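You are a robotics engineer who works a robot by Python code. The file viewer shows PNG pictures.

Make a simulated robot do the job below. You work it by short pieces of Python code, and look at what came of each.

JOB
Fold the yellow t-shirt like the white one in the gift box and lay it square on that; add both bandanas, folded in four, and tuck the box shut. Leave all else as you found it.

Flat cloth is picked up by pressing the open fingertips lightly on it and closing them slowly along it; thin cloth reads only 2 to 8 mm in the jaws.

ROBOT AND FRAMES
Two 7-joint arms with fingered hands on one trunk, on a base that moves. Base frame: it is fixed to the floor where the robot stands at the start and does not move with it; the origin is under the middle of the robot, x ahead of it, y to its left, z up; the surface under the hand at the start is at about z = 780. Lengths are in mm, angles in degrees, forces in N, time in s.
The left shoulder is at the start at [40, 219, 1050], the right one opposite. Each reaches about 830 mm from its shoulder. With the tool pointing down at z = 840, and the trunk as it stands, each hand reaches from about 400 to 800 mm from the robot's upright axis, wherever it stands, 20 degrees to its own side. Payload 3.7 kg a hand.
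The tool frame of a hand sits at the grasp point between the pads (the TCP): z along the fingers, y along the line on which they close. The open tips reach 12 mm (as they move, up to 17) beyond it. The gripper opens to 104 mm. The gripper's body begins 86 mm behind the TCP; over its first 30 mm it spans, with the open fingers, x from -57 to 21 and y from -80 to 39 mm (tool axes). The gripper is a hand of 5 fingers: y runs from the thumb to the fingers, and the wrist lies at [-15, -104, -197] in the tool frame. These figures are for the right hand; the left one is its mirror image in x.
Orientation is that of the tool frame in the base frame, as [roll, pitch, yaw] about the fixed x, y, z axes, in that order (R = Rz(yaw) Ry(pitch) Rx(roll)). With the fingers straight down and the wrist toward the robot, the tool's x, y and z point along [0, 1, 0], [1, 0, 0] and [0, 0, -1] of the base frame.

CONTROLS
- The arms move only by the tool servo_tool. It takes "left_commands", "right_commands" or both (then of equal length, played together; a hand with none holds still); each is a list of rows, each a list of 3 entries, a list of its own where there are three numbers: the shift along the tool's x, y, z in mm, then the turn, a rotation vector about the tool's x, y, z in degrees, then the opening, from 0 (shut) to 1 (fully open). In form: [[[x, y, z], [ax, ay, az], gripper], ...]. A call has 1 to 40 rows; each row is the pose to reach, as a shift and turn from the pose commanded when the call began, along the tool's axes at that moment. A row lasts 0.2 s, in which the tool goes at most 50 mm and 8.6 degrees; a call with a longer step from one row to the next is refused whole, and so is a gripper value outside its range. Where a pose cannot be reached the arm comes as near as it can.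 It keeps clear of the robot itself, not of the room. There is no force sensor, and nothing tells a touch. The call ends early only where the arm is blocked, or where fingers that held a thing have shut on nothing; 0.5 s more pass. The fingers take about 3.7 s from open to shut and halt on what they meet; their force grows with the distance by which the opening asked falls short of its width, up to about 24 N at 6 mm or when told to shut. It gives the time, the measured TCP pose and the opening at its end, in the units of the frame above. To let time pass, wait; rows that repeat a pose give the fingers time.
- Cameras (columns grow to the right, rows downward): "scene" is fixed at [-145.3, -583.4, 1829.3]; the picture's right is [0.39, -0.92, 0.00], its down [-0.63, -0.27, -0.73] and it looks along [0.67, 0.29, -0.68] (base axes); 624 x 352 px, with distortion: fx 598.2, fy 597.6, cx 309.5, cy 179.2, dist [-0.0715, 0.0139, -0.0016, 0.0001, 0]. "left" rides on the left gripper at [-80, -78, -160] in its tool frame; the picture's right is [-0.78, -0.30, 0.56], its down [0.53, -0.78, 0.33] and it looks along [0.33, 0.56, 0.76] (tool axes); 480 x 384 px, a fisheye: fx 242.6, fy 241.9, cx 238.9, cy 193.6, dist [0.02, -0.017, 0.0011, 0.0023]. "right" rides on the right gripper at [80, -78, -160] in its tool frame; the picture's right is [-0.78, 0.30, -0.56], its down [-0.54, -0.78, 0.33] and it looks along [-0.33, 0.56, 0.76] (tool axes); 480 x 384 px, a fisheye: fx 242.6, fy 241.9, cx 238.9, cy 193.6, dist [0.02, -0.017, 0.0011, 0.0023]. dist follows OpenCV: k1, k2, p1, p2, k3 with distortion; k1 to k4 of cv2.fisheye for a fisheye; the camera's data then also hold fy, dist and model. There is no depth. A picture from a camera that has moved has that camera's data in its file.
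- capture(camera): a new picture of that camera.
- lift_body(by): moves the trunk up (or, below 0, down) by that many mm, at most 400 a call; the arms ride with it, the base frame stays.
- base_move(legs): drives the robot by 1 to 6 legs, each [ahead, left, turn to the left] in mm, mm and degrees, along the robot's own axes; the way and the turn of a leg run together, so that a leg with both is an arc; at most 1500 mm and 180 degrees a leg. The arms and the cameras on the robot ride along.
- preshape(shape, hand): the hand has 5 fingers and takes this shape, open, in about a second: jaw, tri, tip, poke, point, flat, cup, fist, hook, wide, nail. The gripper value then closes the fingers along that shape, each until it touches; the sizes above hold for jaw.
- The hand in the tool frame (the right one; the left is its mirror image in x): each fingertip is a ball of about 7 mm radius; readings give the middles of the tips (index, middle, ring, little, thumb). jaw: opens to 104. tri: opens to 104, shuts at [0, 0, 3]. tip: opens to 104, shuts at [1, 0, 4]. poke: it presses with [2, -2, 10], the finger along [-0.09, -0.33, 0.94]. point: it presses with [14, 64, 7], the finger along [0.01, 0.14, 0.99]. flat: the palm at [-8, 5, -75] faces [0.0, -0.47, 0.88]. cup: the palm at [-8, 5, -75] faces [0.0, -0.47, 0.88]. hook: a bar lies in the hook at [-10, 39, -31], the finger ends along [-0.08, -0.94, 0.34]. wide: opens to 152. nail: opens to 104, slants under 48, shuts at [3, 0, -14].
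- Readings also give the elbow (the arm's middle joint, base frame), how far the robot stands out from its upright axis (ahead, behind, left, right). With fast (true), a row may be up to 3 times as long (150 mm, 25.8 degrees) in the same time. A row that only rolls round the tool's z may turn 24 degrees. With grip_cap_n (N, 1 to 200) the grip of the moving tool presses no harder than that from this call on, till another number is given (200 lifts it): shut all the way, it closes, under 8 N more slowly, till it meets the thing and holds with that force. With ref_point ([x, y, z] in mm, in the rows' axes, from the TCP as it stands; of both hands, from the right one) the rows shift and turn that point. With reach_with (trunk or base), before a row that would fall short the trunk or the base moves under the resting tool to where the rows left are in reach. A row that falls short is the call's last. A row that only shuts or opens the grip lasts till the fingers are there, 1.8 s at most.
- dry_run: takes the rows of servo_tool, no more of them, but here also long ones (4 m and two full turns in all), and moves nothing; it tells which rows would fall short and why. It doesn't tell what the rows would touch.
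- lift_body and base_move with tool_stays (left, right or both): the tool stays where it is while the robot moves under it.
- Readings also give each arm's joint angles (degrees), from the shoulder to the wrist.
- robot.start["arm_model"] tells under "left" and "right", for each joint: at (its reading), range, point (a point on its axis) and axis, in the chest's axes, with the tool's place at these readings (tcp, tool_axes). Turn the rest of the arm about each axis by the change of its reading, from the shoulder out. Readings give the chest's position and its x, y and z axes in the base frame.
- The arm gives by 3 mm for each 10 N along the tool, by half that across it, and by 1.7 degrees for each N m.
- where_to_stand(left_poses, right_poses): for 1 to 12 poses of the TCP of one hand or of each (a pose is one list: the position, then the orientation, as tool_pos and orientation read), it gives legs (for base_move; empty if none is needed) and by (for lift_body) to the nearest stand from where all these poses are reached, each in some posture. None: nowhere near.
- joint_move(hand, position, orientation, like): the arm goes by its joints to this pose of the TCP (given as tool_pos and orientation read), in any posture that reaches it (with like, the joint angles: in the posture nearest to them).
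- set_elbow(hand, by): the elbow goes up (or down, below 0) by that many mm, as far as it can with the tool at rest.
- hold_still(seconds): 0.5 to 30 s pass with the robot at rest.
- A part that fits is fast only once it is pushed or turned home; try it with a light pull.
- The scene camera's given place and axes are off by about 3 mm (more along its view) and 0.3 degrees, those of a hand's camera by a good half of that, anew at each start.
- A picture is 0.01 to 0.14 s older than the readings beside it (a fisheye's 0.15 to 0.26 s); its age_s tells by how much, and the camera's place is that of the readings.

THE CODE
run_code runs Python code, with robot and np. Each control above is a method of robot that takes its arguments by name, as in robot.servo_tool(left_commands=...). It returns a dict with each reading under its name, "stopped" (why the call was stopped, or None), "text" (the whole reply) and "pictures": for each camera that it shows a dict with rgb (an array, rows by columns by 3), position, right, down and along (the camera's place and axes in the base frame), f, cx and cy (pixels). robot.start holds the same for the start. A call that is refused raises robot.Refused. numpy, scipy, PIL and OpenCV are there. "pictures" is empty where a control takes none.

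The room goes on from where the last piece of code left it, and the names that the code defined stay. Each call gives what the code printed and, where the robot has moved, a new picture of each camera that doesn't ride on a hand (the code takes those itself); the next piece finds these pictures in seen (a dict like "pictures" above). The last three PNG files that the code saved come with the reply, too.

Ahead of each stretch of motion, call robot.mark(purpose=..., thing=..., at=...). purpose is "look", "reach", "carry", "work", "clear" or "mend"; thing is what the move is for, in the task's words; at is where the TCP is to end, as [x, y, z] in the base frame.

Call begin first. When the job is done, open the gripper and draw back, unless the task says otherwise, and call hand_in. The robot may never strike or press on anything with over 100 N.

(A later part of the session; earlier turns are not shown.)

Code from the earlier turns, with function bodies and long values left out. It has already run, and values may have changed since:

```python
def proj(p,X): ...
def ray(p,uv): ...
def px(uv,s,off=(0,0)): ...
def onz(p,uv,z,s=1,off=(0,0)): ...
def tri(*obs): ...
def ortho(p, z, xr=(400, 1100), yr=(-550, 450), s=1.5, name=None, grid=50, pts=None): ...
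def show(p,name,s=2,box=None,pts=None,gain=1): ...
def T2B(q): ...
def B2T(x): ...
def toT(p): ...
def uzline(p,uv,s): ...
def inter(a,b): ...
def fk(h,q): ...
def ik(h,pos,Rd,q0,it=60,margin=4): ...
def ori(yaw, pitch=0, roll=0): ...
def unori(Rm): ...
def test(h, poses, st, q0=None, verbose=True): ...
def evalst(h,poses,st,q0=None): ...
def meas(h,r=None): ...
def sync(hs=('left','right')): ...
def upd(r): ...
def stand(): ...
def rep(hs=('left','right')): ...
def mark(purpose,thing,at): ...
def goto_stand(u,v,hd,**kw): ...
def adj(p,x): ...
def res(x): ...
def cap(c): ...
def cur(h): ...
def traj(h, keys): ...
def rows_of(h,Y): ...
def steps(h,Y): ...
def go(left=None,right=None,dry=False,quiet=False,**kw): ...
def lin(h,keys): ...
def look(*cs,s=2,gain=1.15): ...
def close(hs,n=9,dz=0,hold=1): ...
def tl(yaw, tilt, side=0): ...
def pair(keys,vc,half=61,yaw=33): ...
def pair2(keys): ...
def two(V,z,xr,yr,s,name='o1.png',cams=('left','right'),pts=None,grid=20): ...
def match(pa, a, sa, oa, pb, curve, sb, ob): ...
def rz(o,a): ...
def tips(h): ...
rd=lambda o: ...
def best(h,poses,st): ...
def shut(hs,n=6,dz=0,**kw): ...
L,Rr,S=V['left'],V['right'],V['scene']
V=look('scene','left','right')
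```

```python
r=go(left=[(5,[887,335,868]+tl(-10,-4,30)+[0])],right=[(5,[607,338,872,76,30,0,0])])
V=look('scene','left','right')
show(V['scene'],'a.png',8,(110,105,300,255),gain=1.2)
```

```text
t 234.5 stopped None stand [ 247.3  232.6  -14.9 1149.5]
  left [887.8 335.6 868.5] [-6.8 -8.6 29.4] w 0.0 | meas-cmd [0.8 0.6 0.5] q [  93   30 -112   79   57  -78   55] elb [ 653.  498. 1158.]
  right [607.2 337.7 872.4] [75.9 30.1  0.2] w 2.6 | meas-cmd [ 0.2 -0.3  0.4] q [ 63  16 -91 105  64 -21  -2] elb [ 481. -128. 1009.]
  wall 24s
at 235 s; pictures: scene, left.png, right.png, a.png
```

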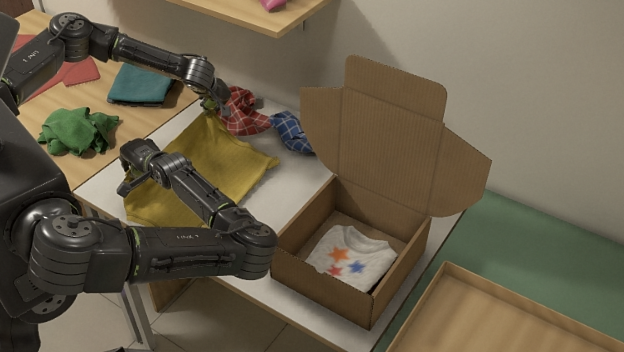

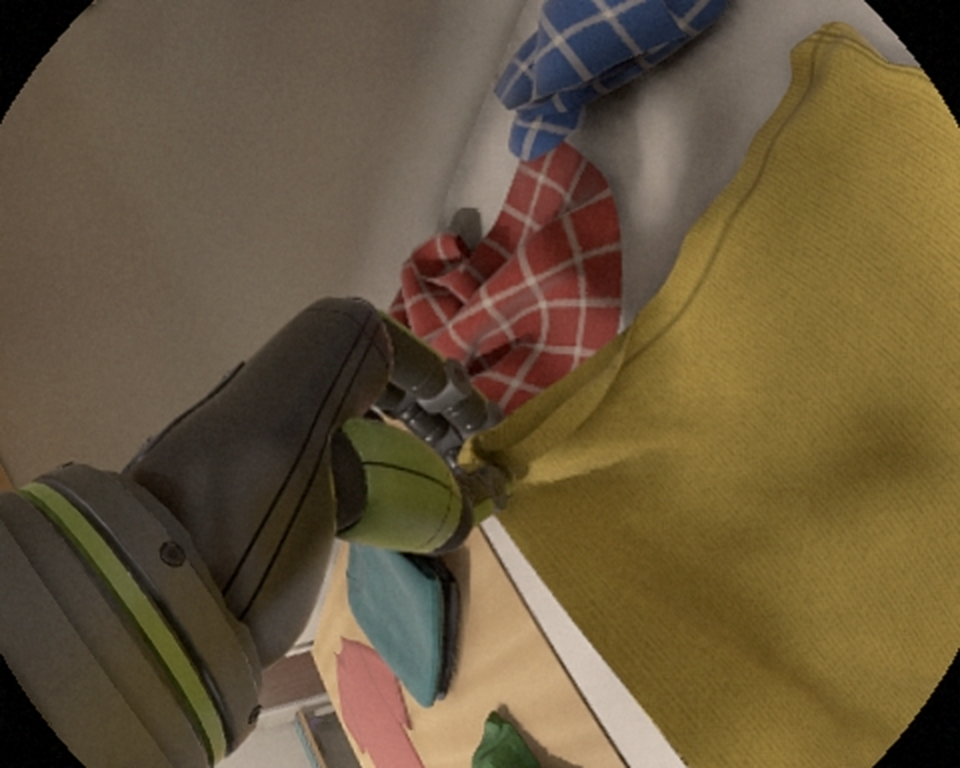

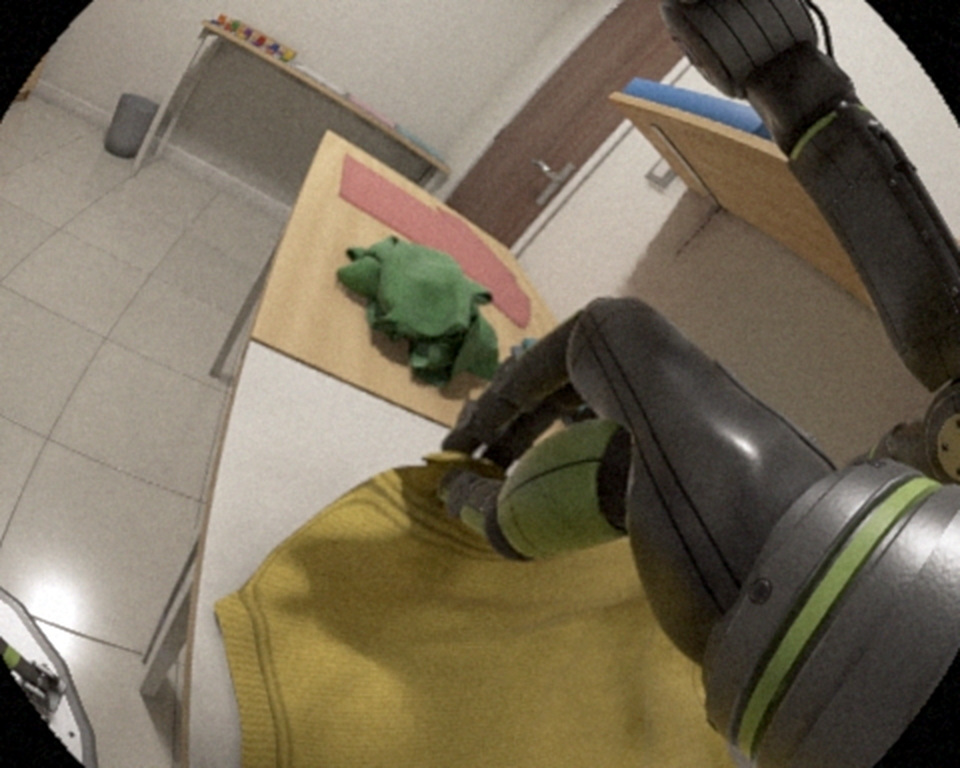

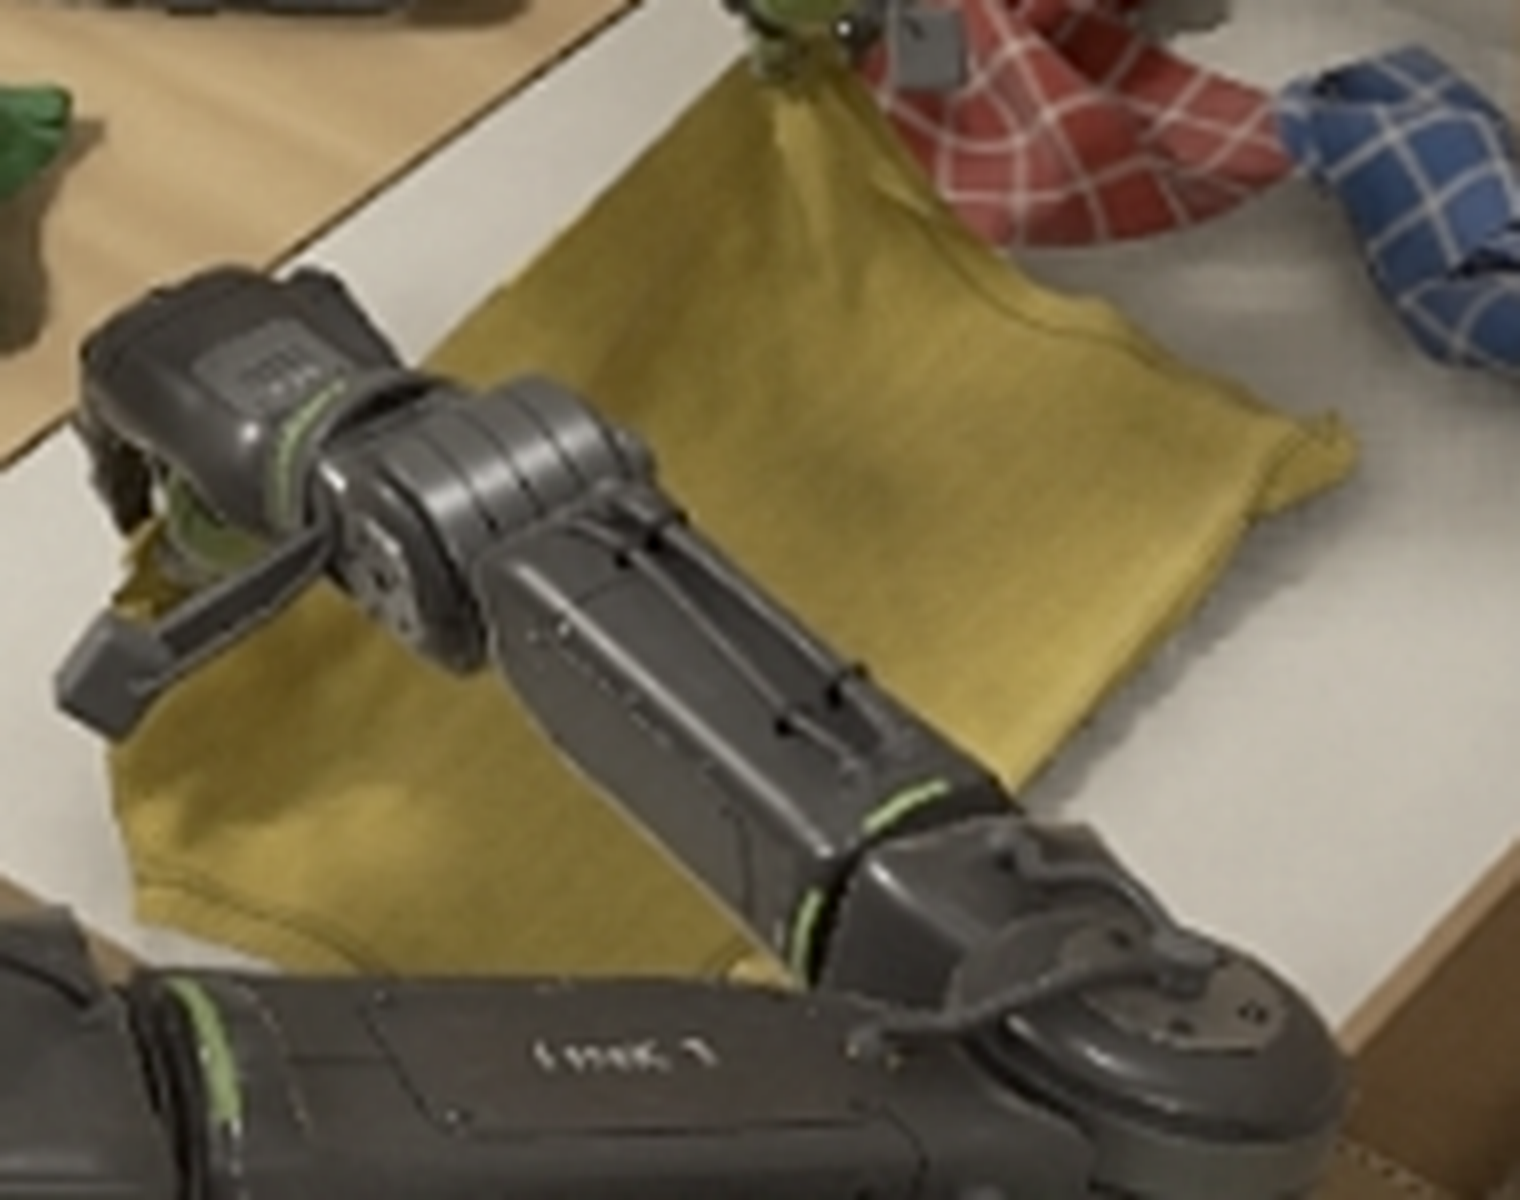

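```python
r=go(left=[(2,[887,308,860]+tl(-9,-4,38)+[0]),(4,[887,283,840]+tl(-8,-4,44)+[0]),(7,[887,268,806]+tl(-8,-4,46)+[0])],
     right=[(2,[606,316,853,78,39,0,0]),(4,[606,296,833,79,44,0,0]),(7,[606,284,807,80,45,0,0])])
V=look('scene','left','right')
show(V['scene'],'a.png',8,(110,105,300,255),gain=1.2)
```

```text
t 237.3 stopped None stand [ 247.3  232.6  -14.9 1149.4]
  left [887.7 268.  805.2] [-2.7 -8.8 45.6] w 0.0 | meas-cmd [ 0.7 -0.  -0.8] q [  82    4 -118   50   54  -83   52] elb [ 646.  359. 1097.]
  right [605.9 283.3 807.3] [80.  44.9  0.1] w 2.6 | meas-cmd [-0.1 -0.7  0.3] q [ 35  22 -70  93 120 -32 -83] elb [ 377. -136.  907.]
  wall 32s
at 237 s; pictures: scene, left.png, right.png, a.png
```

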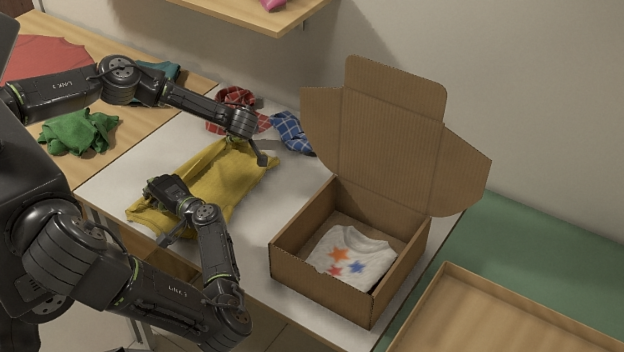

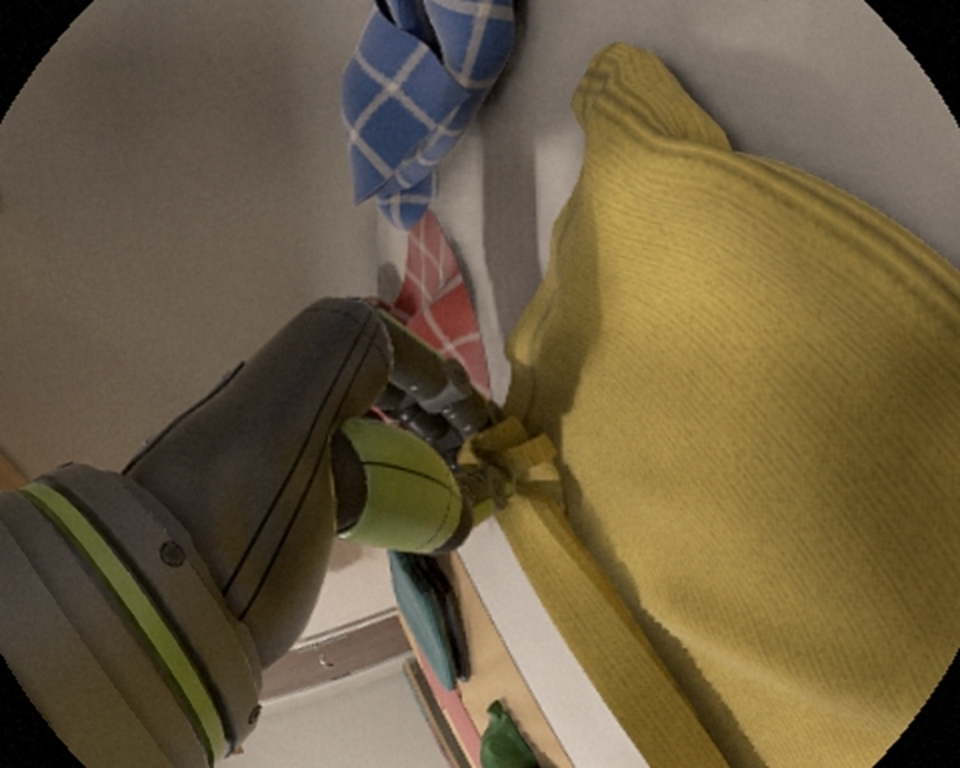

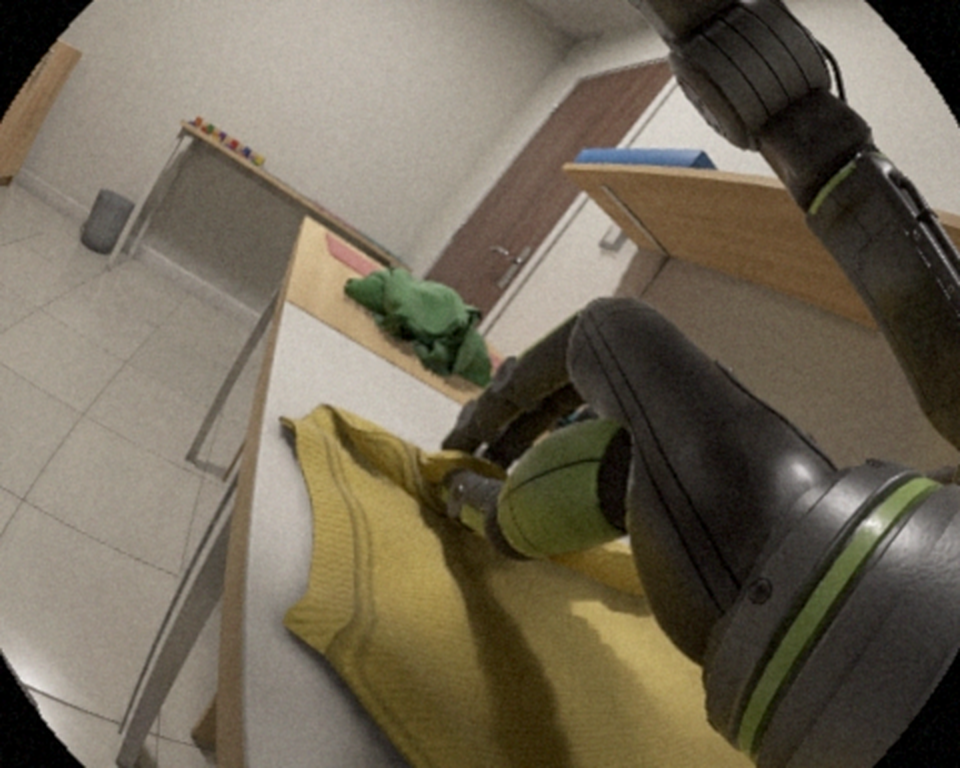

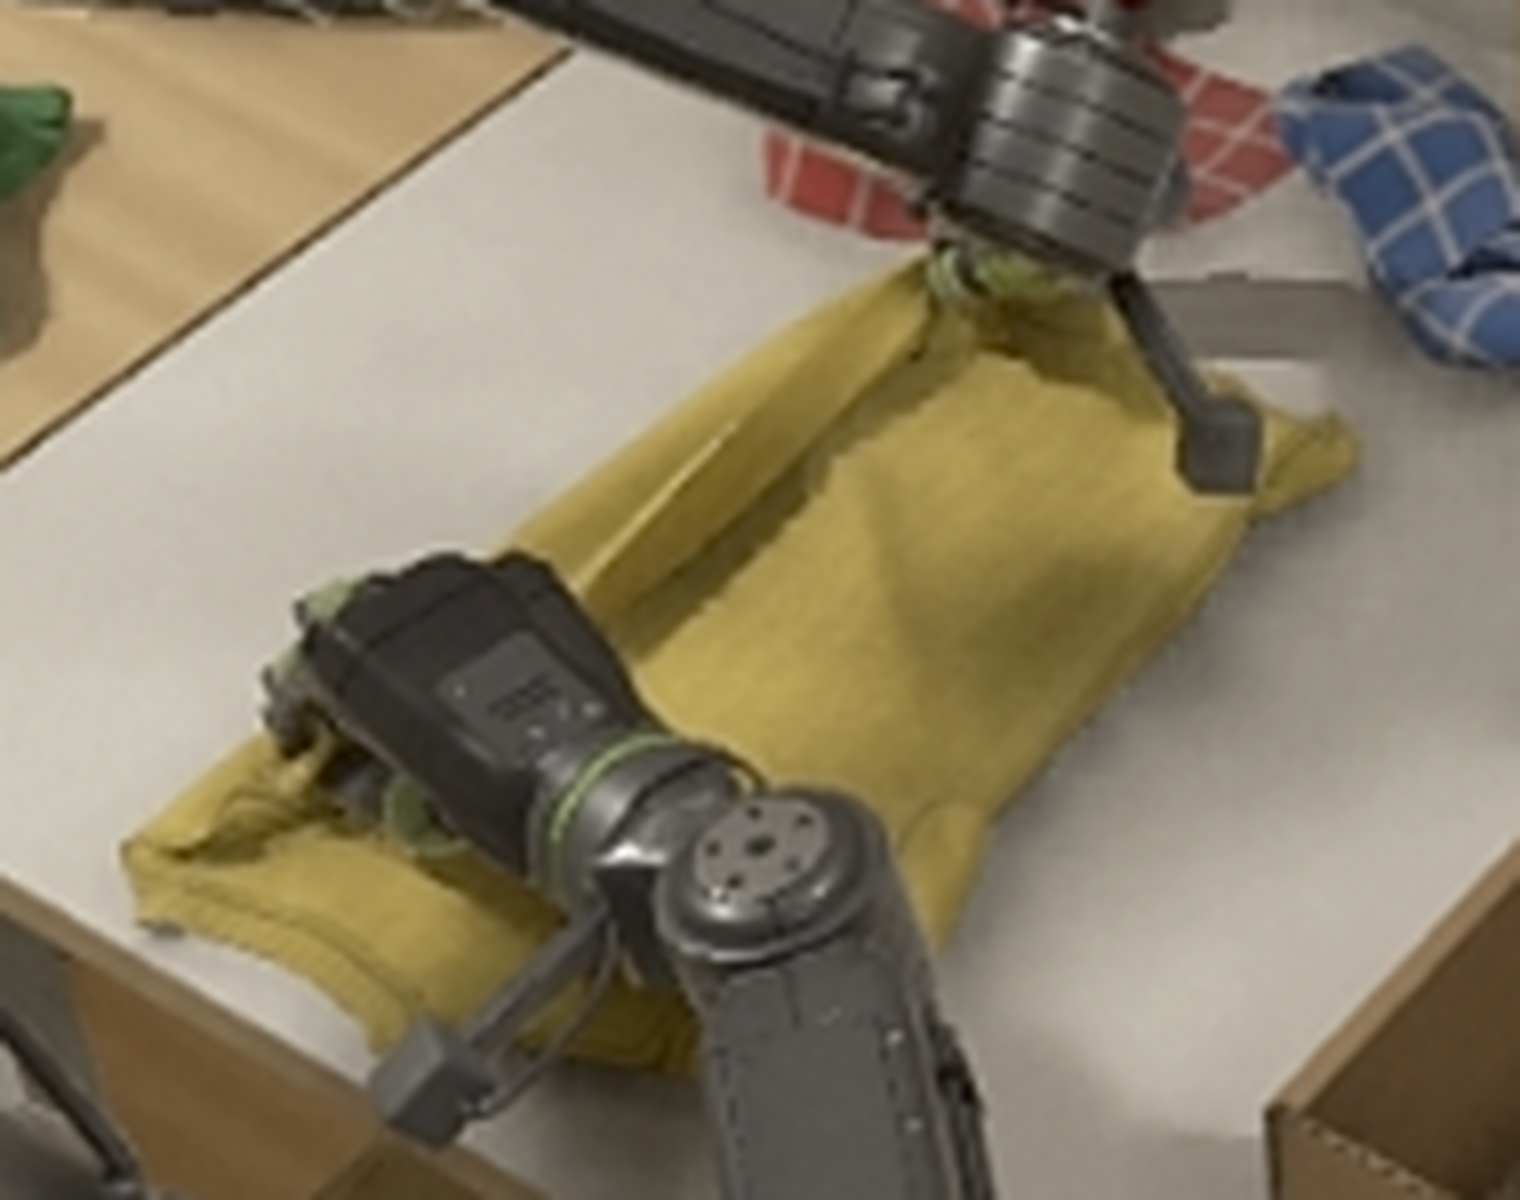

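```python
show(V['left'],'b.png',7,(225,190,400,384),gain=1.5)
show(V['right'],'c.png',7,(125,180,340,340),gain=1.4)
two(V,795,(500,940),(80,400),2.4,grid=20,cams=('scene','left'))
```

```text
at 237 s; pictures: b.png, c.png, o1.png
```

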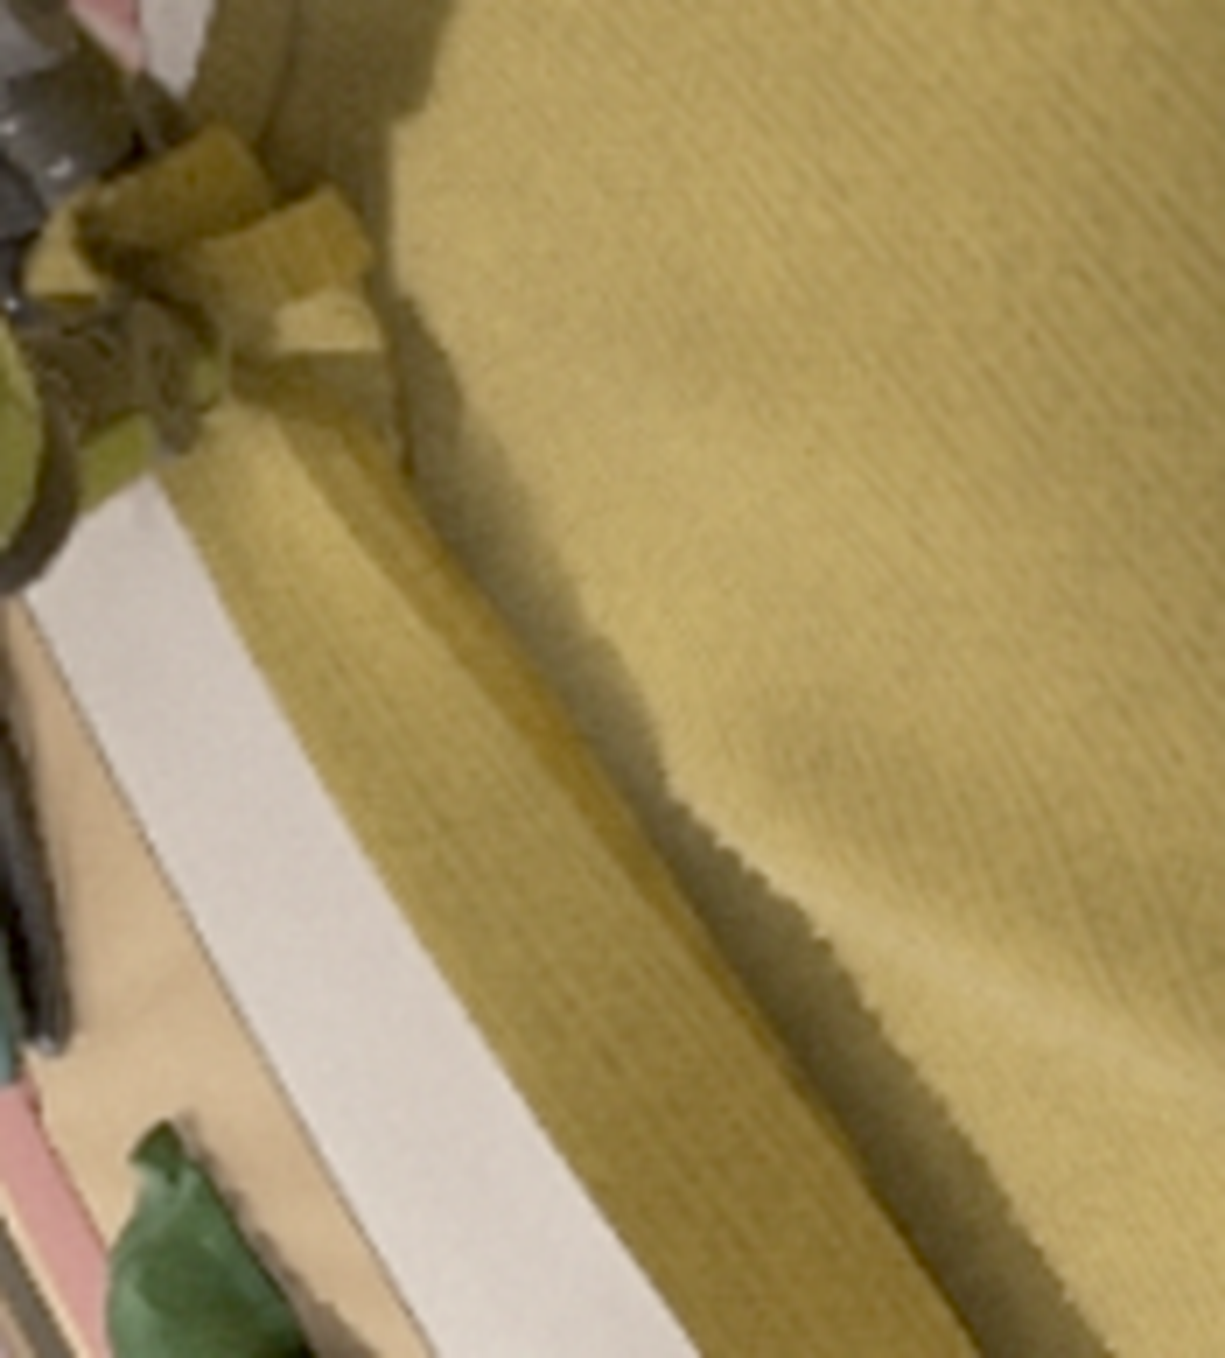

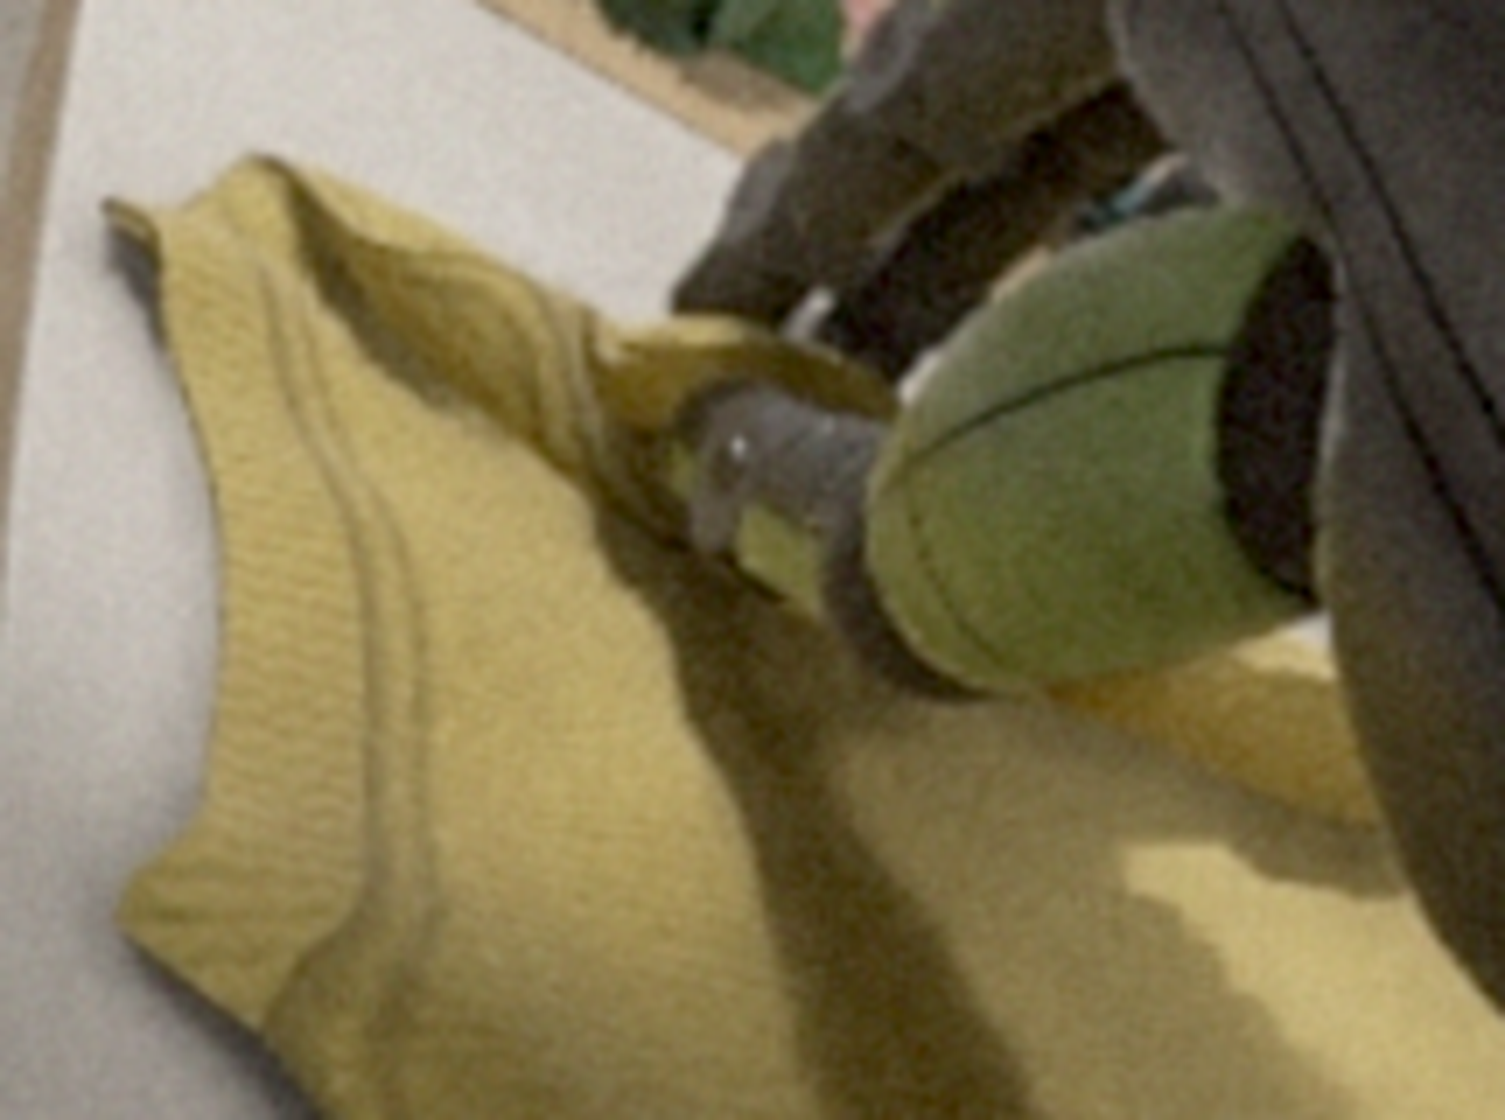

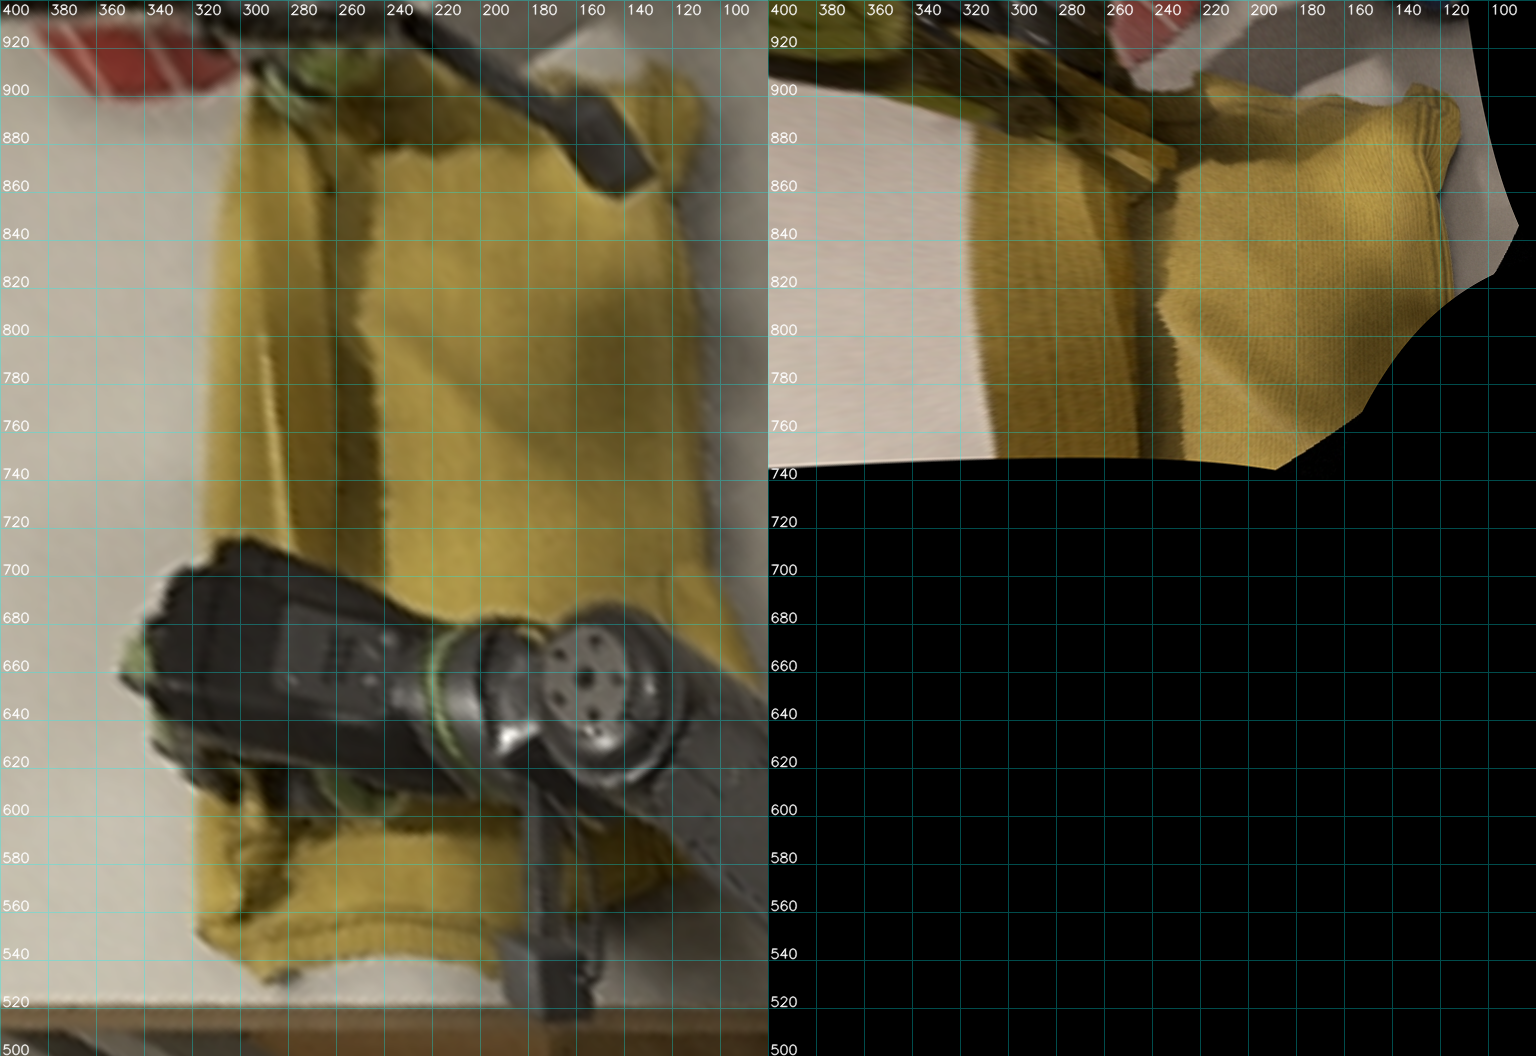

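```python
r=go(left=[(2,[887,296,846]+tl(-9,-4,40)+[0]),(4,[887,340,860]+tl(-10,-4,32)+[0]),(6,[887,360,836]+tl(-10,-4,30)+[0]),(8,[887,334,829]+tl(-9,-4,38)+[0]),(10,[887,306,808]+tl(-8,-4,45)+[0])],
     right=[(2,[606,306,841,79,40,0,0]),(4,[606,345,856,77,33,0,0]),(6,[606,364,831,77,31,0,0]),(8,[606,338,825,78,38,0,0]),(10,[606,310,808,80,44,0,0])])
V=look('scene','left','right')
show(V['scene'],'a.png',8,(110,105,300,255),gain=1.2)
two(V,795,(500,940),(80,400),2.4,grid=20,cams=('scene','left'))
```

```text
t 240.1 stopped None stand [ 247.3  232.6  -14.9 1149.4]
  left [887.3 306.3 807.9] [-3.  -8.4 44.5] w 0.0 | meas-cmd [ 0.3  0.3 -0.1] q [  84   13 -118   61   53  -83   56] elb [ 657.  404. 1110.]
  right [606.2 309.6 807.8] [80.3 44.1 -0. ] w 2.6 | meas-cmd [ 0.2 -0.4 -0.2] q [  76   12 -126   92   63   29    6] elb [ 509. -119. 1062.]
  wall 39s
at 240 s; pictures: scene, right.png, a.png, o1.png
```

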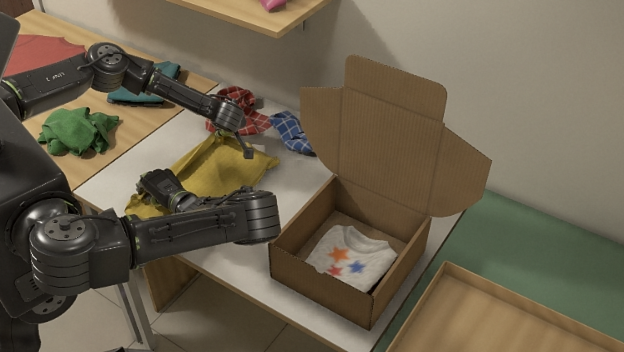

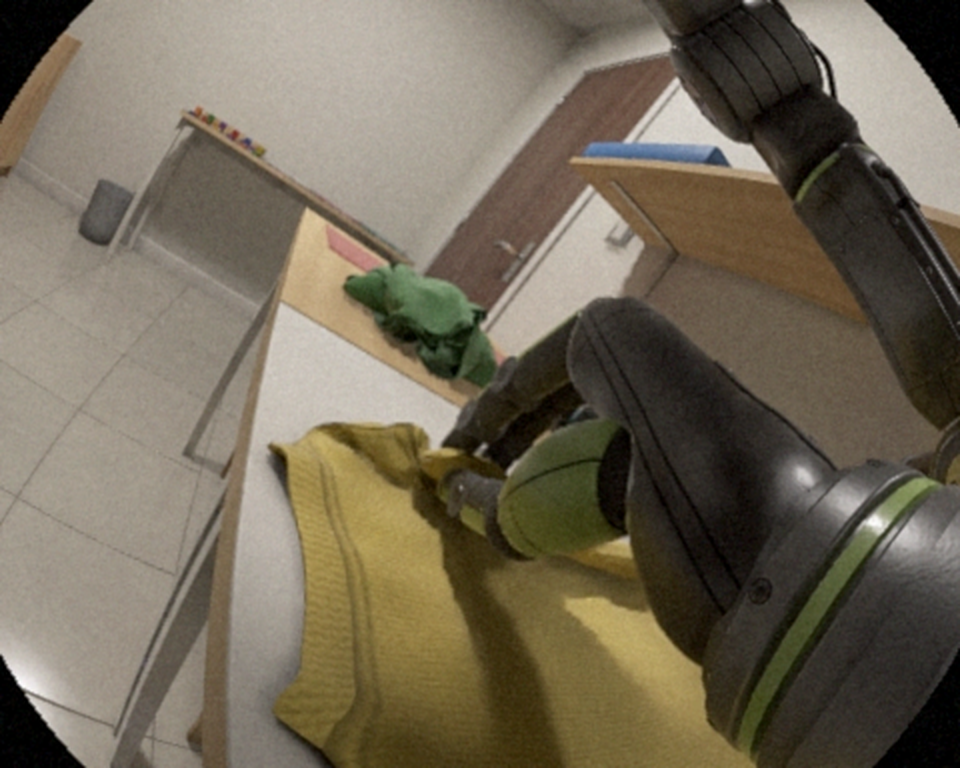

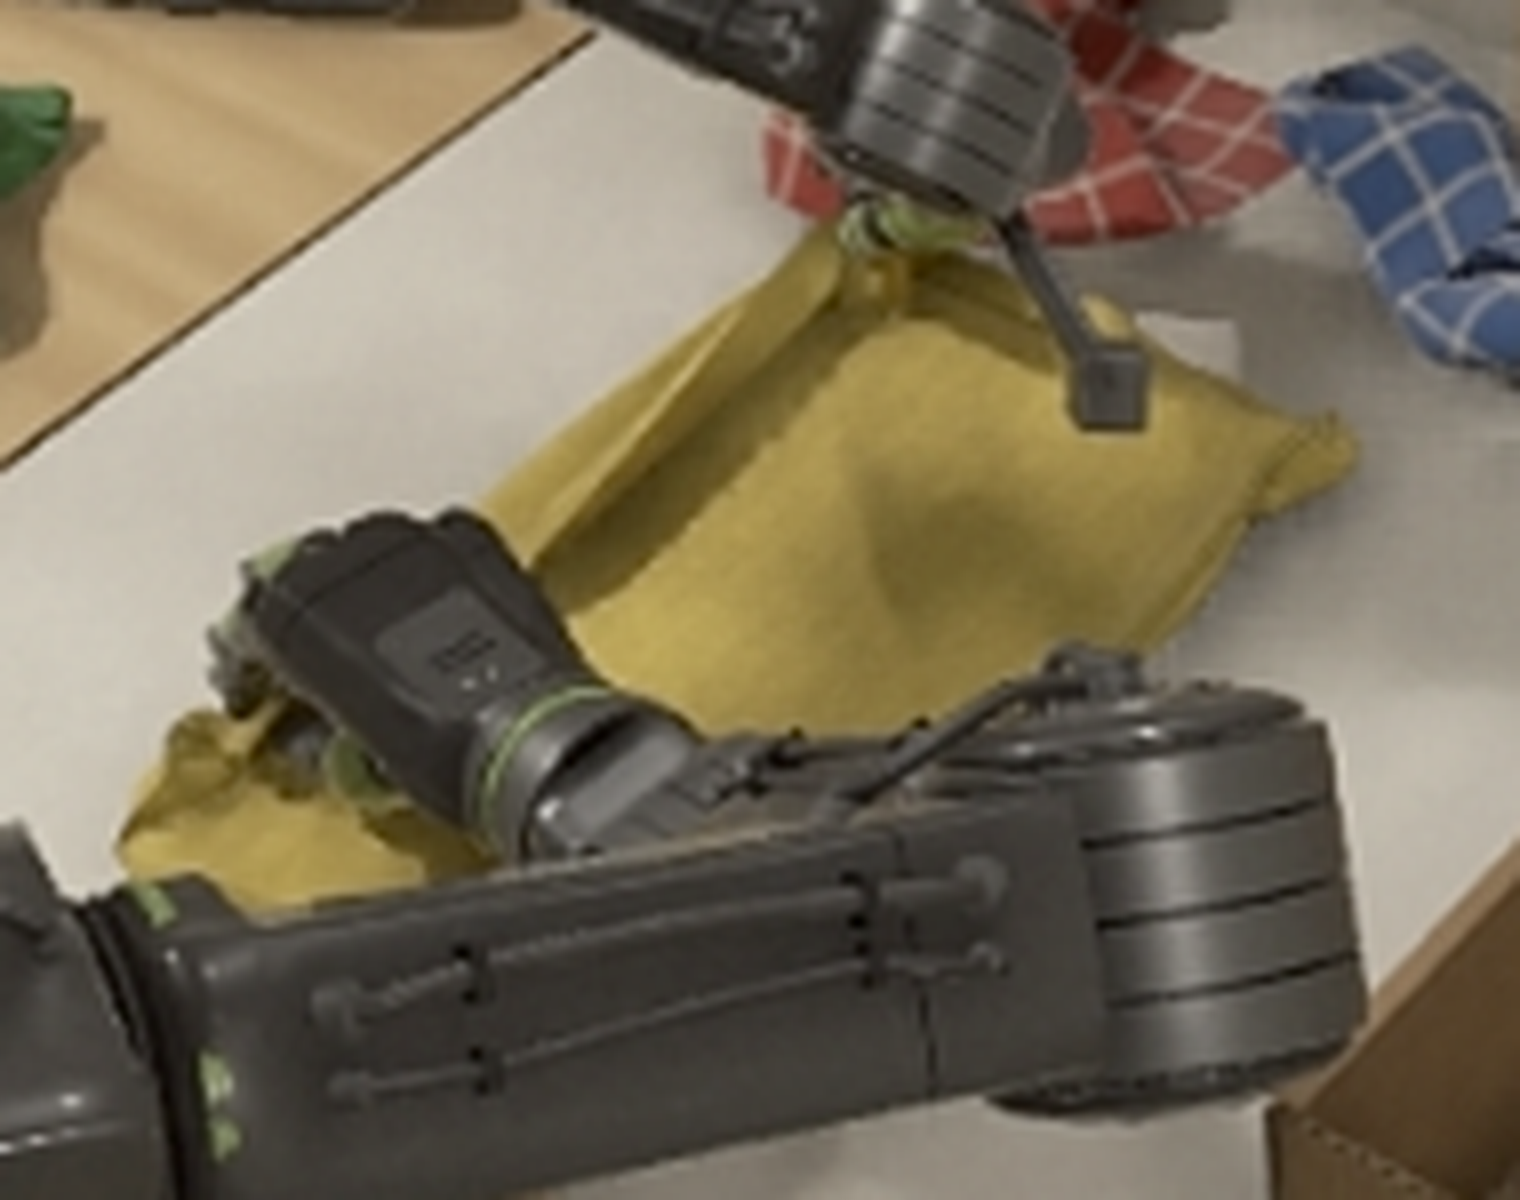

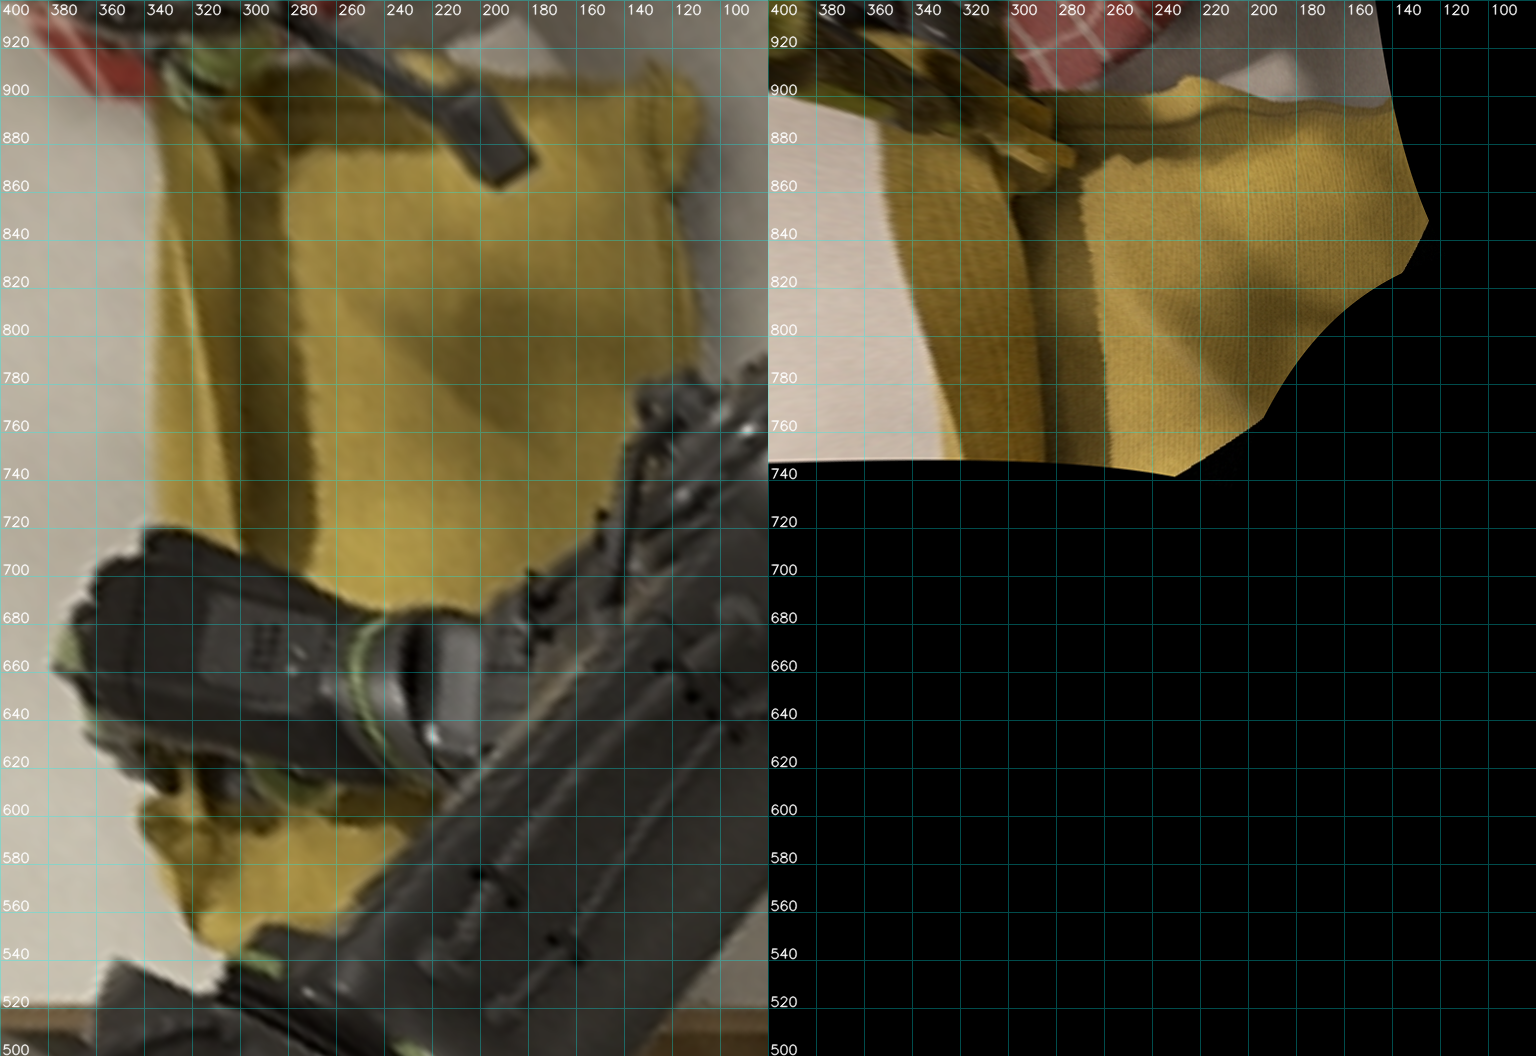

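```python
mark('clear','yellow t-shirt',[606,225,850])
oL=tl(-8,-4,45)
r=go(left=[(2,[888,290,803]+oL+[0]),(6,[888,287,804]+oL+[0.26]),(9,[888,250,818]+tl(-8,-4,38)+[0.3]),(12,[880,215,865]+tl(-10,0,20)+[0.35])],
     right=[(2,[606,292,804,80,44,0,0]),(6,[606,288,808,80,42,0,0.26]),(9,[606,255,818,78,32,0,0.3]),(12,[608,215,870,72,15,0,0.35])])
V=look('scene','left','right')
show(V['scene'],'a.png',8,(110,105,300,255),gain=1.2)
```

```text
t 243.7 stopped None stand [ 247.3  232.6  -14.9 1148.1]
  left [880.6 215.2 865.1] [-9.6 -3.5 19.8] w 35.3 | meas-cmd [0.6 0.2 0.1] q [  90   19 -107   74   55  -75   64] elb [ 660.  436. 1144.]
  right [607.8 215.4 868.9] [71.9 15.2 -0.1] w 37.0 | meas-cmd [-0.2  0.4 -1.1] q [  93   26 -117  114   71  -14   12] elb [ 483. -185. 1156.]
  wall 31s
at 244 s; pictures: scene, left.png, right.png, a.png
```

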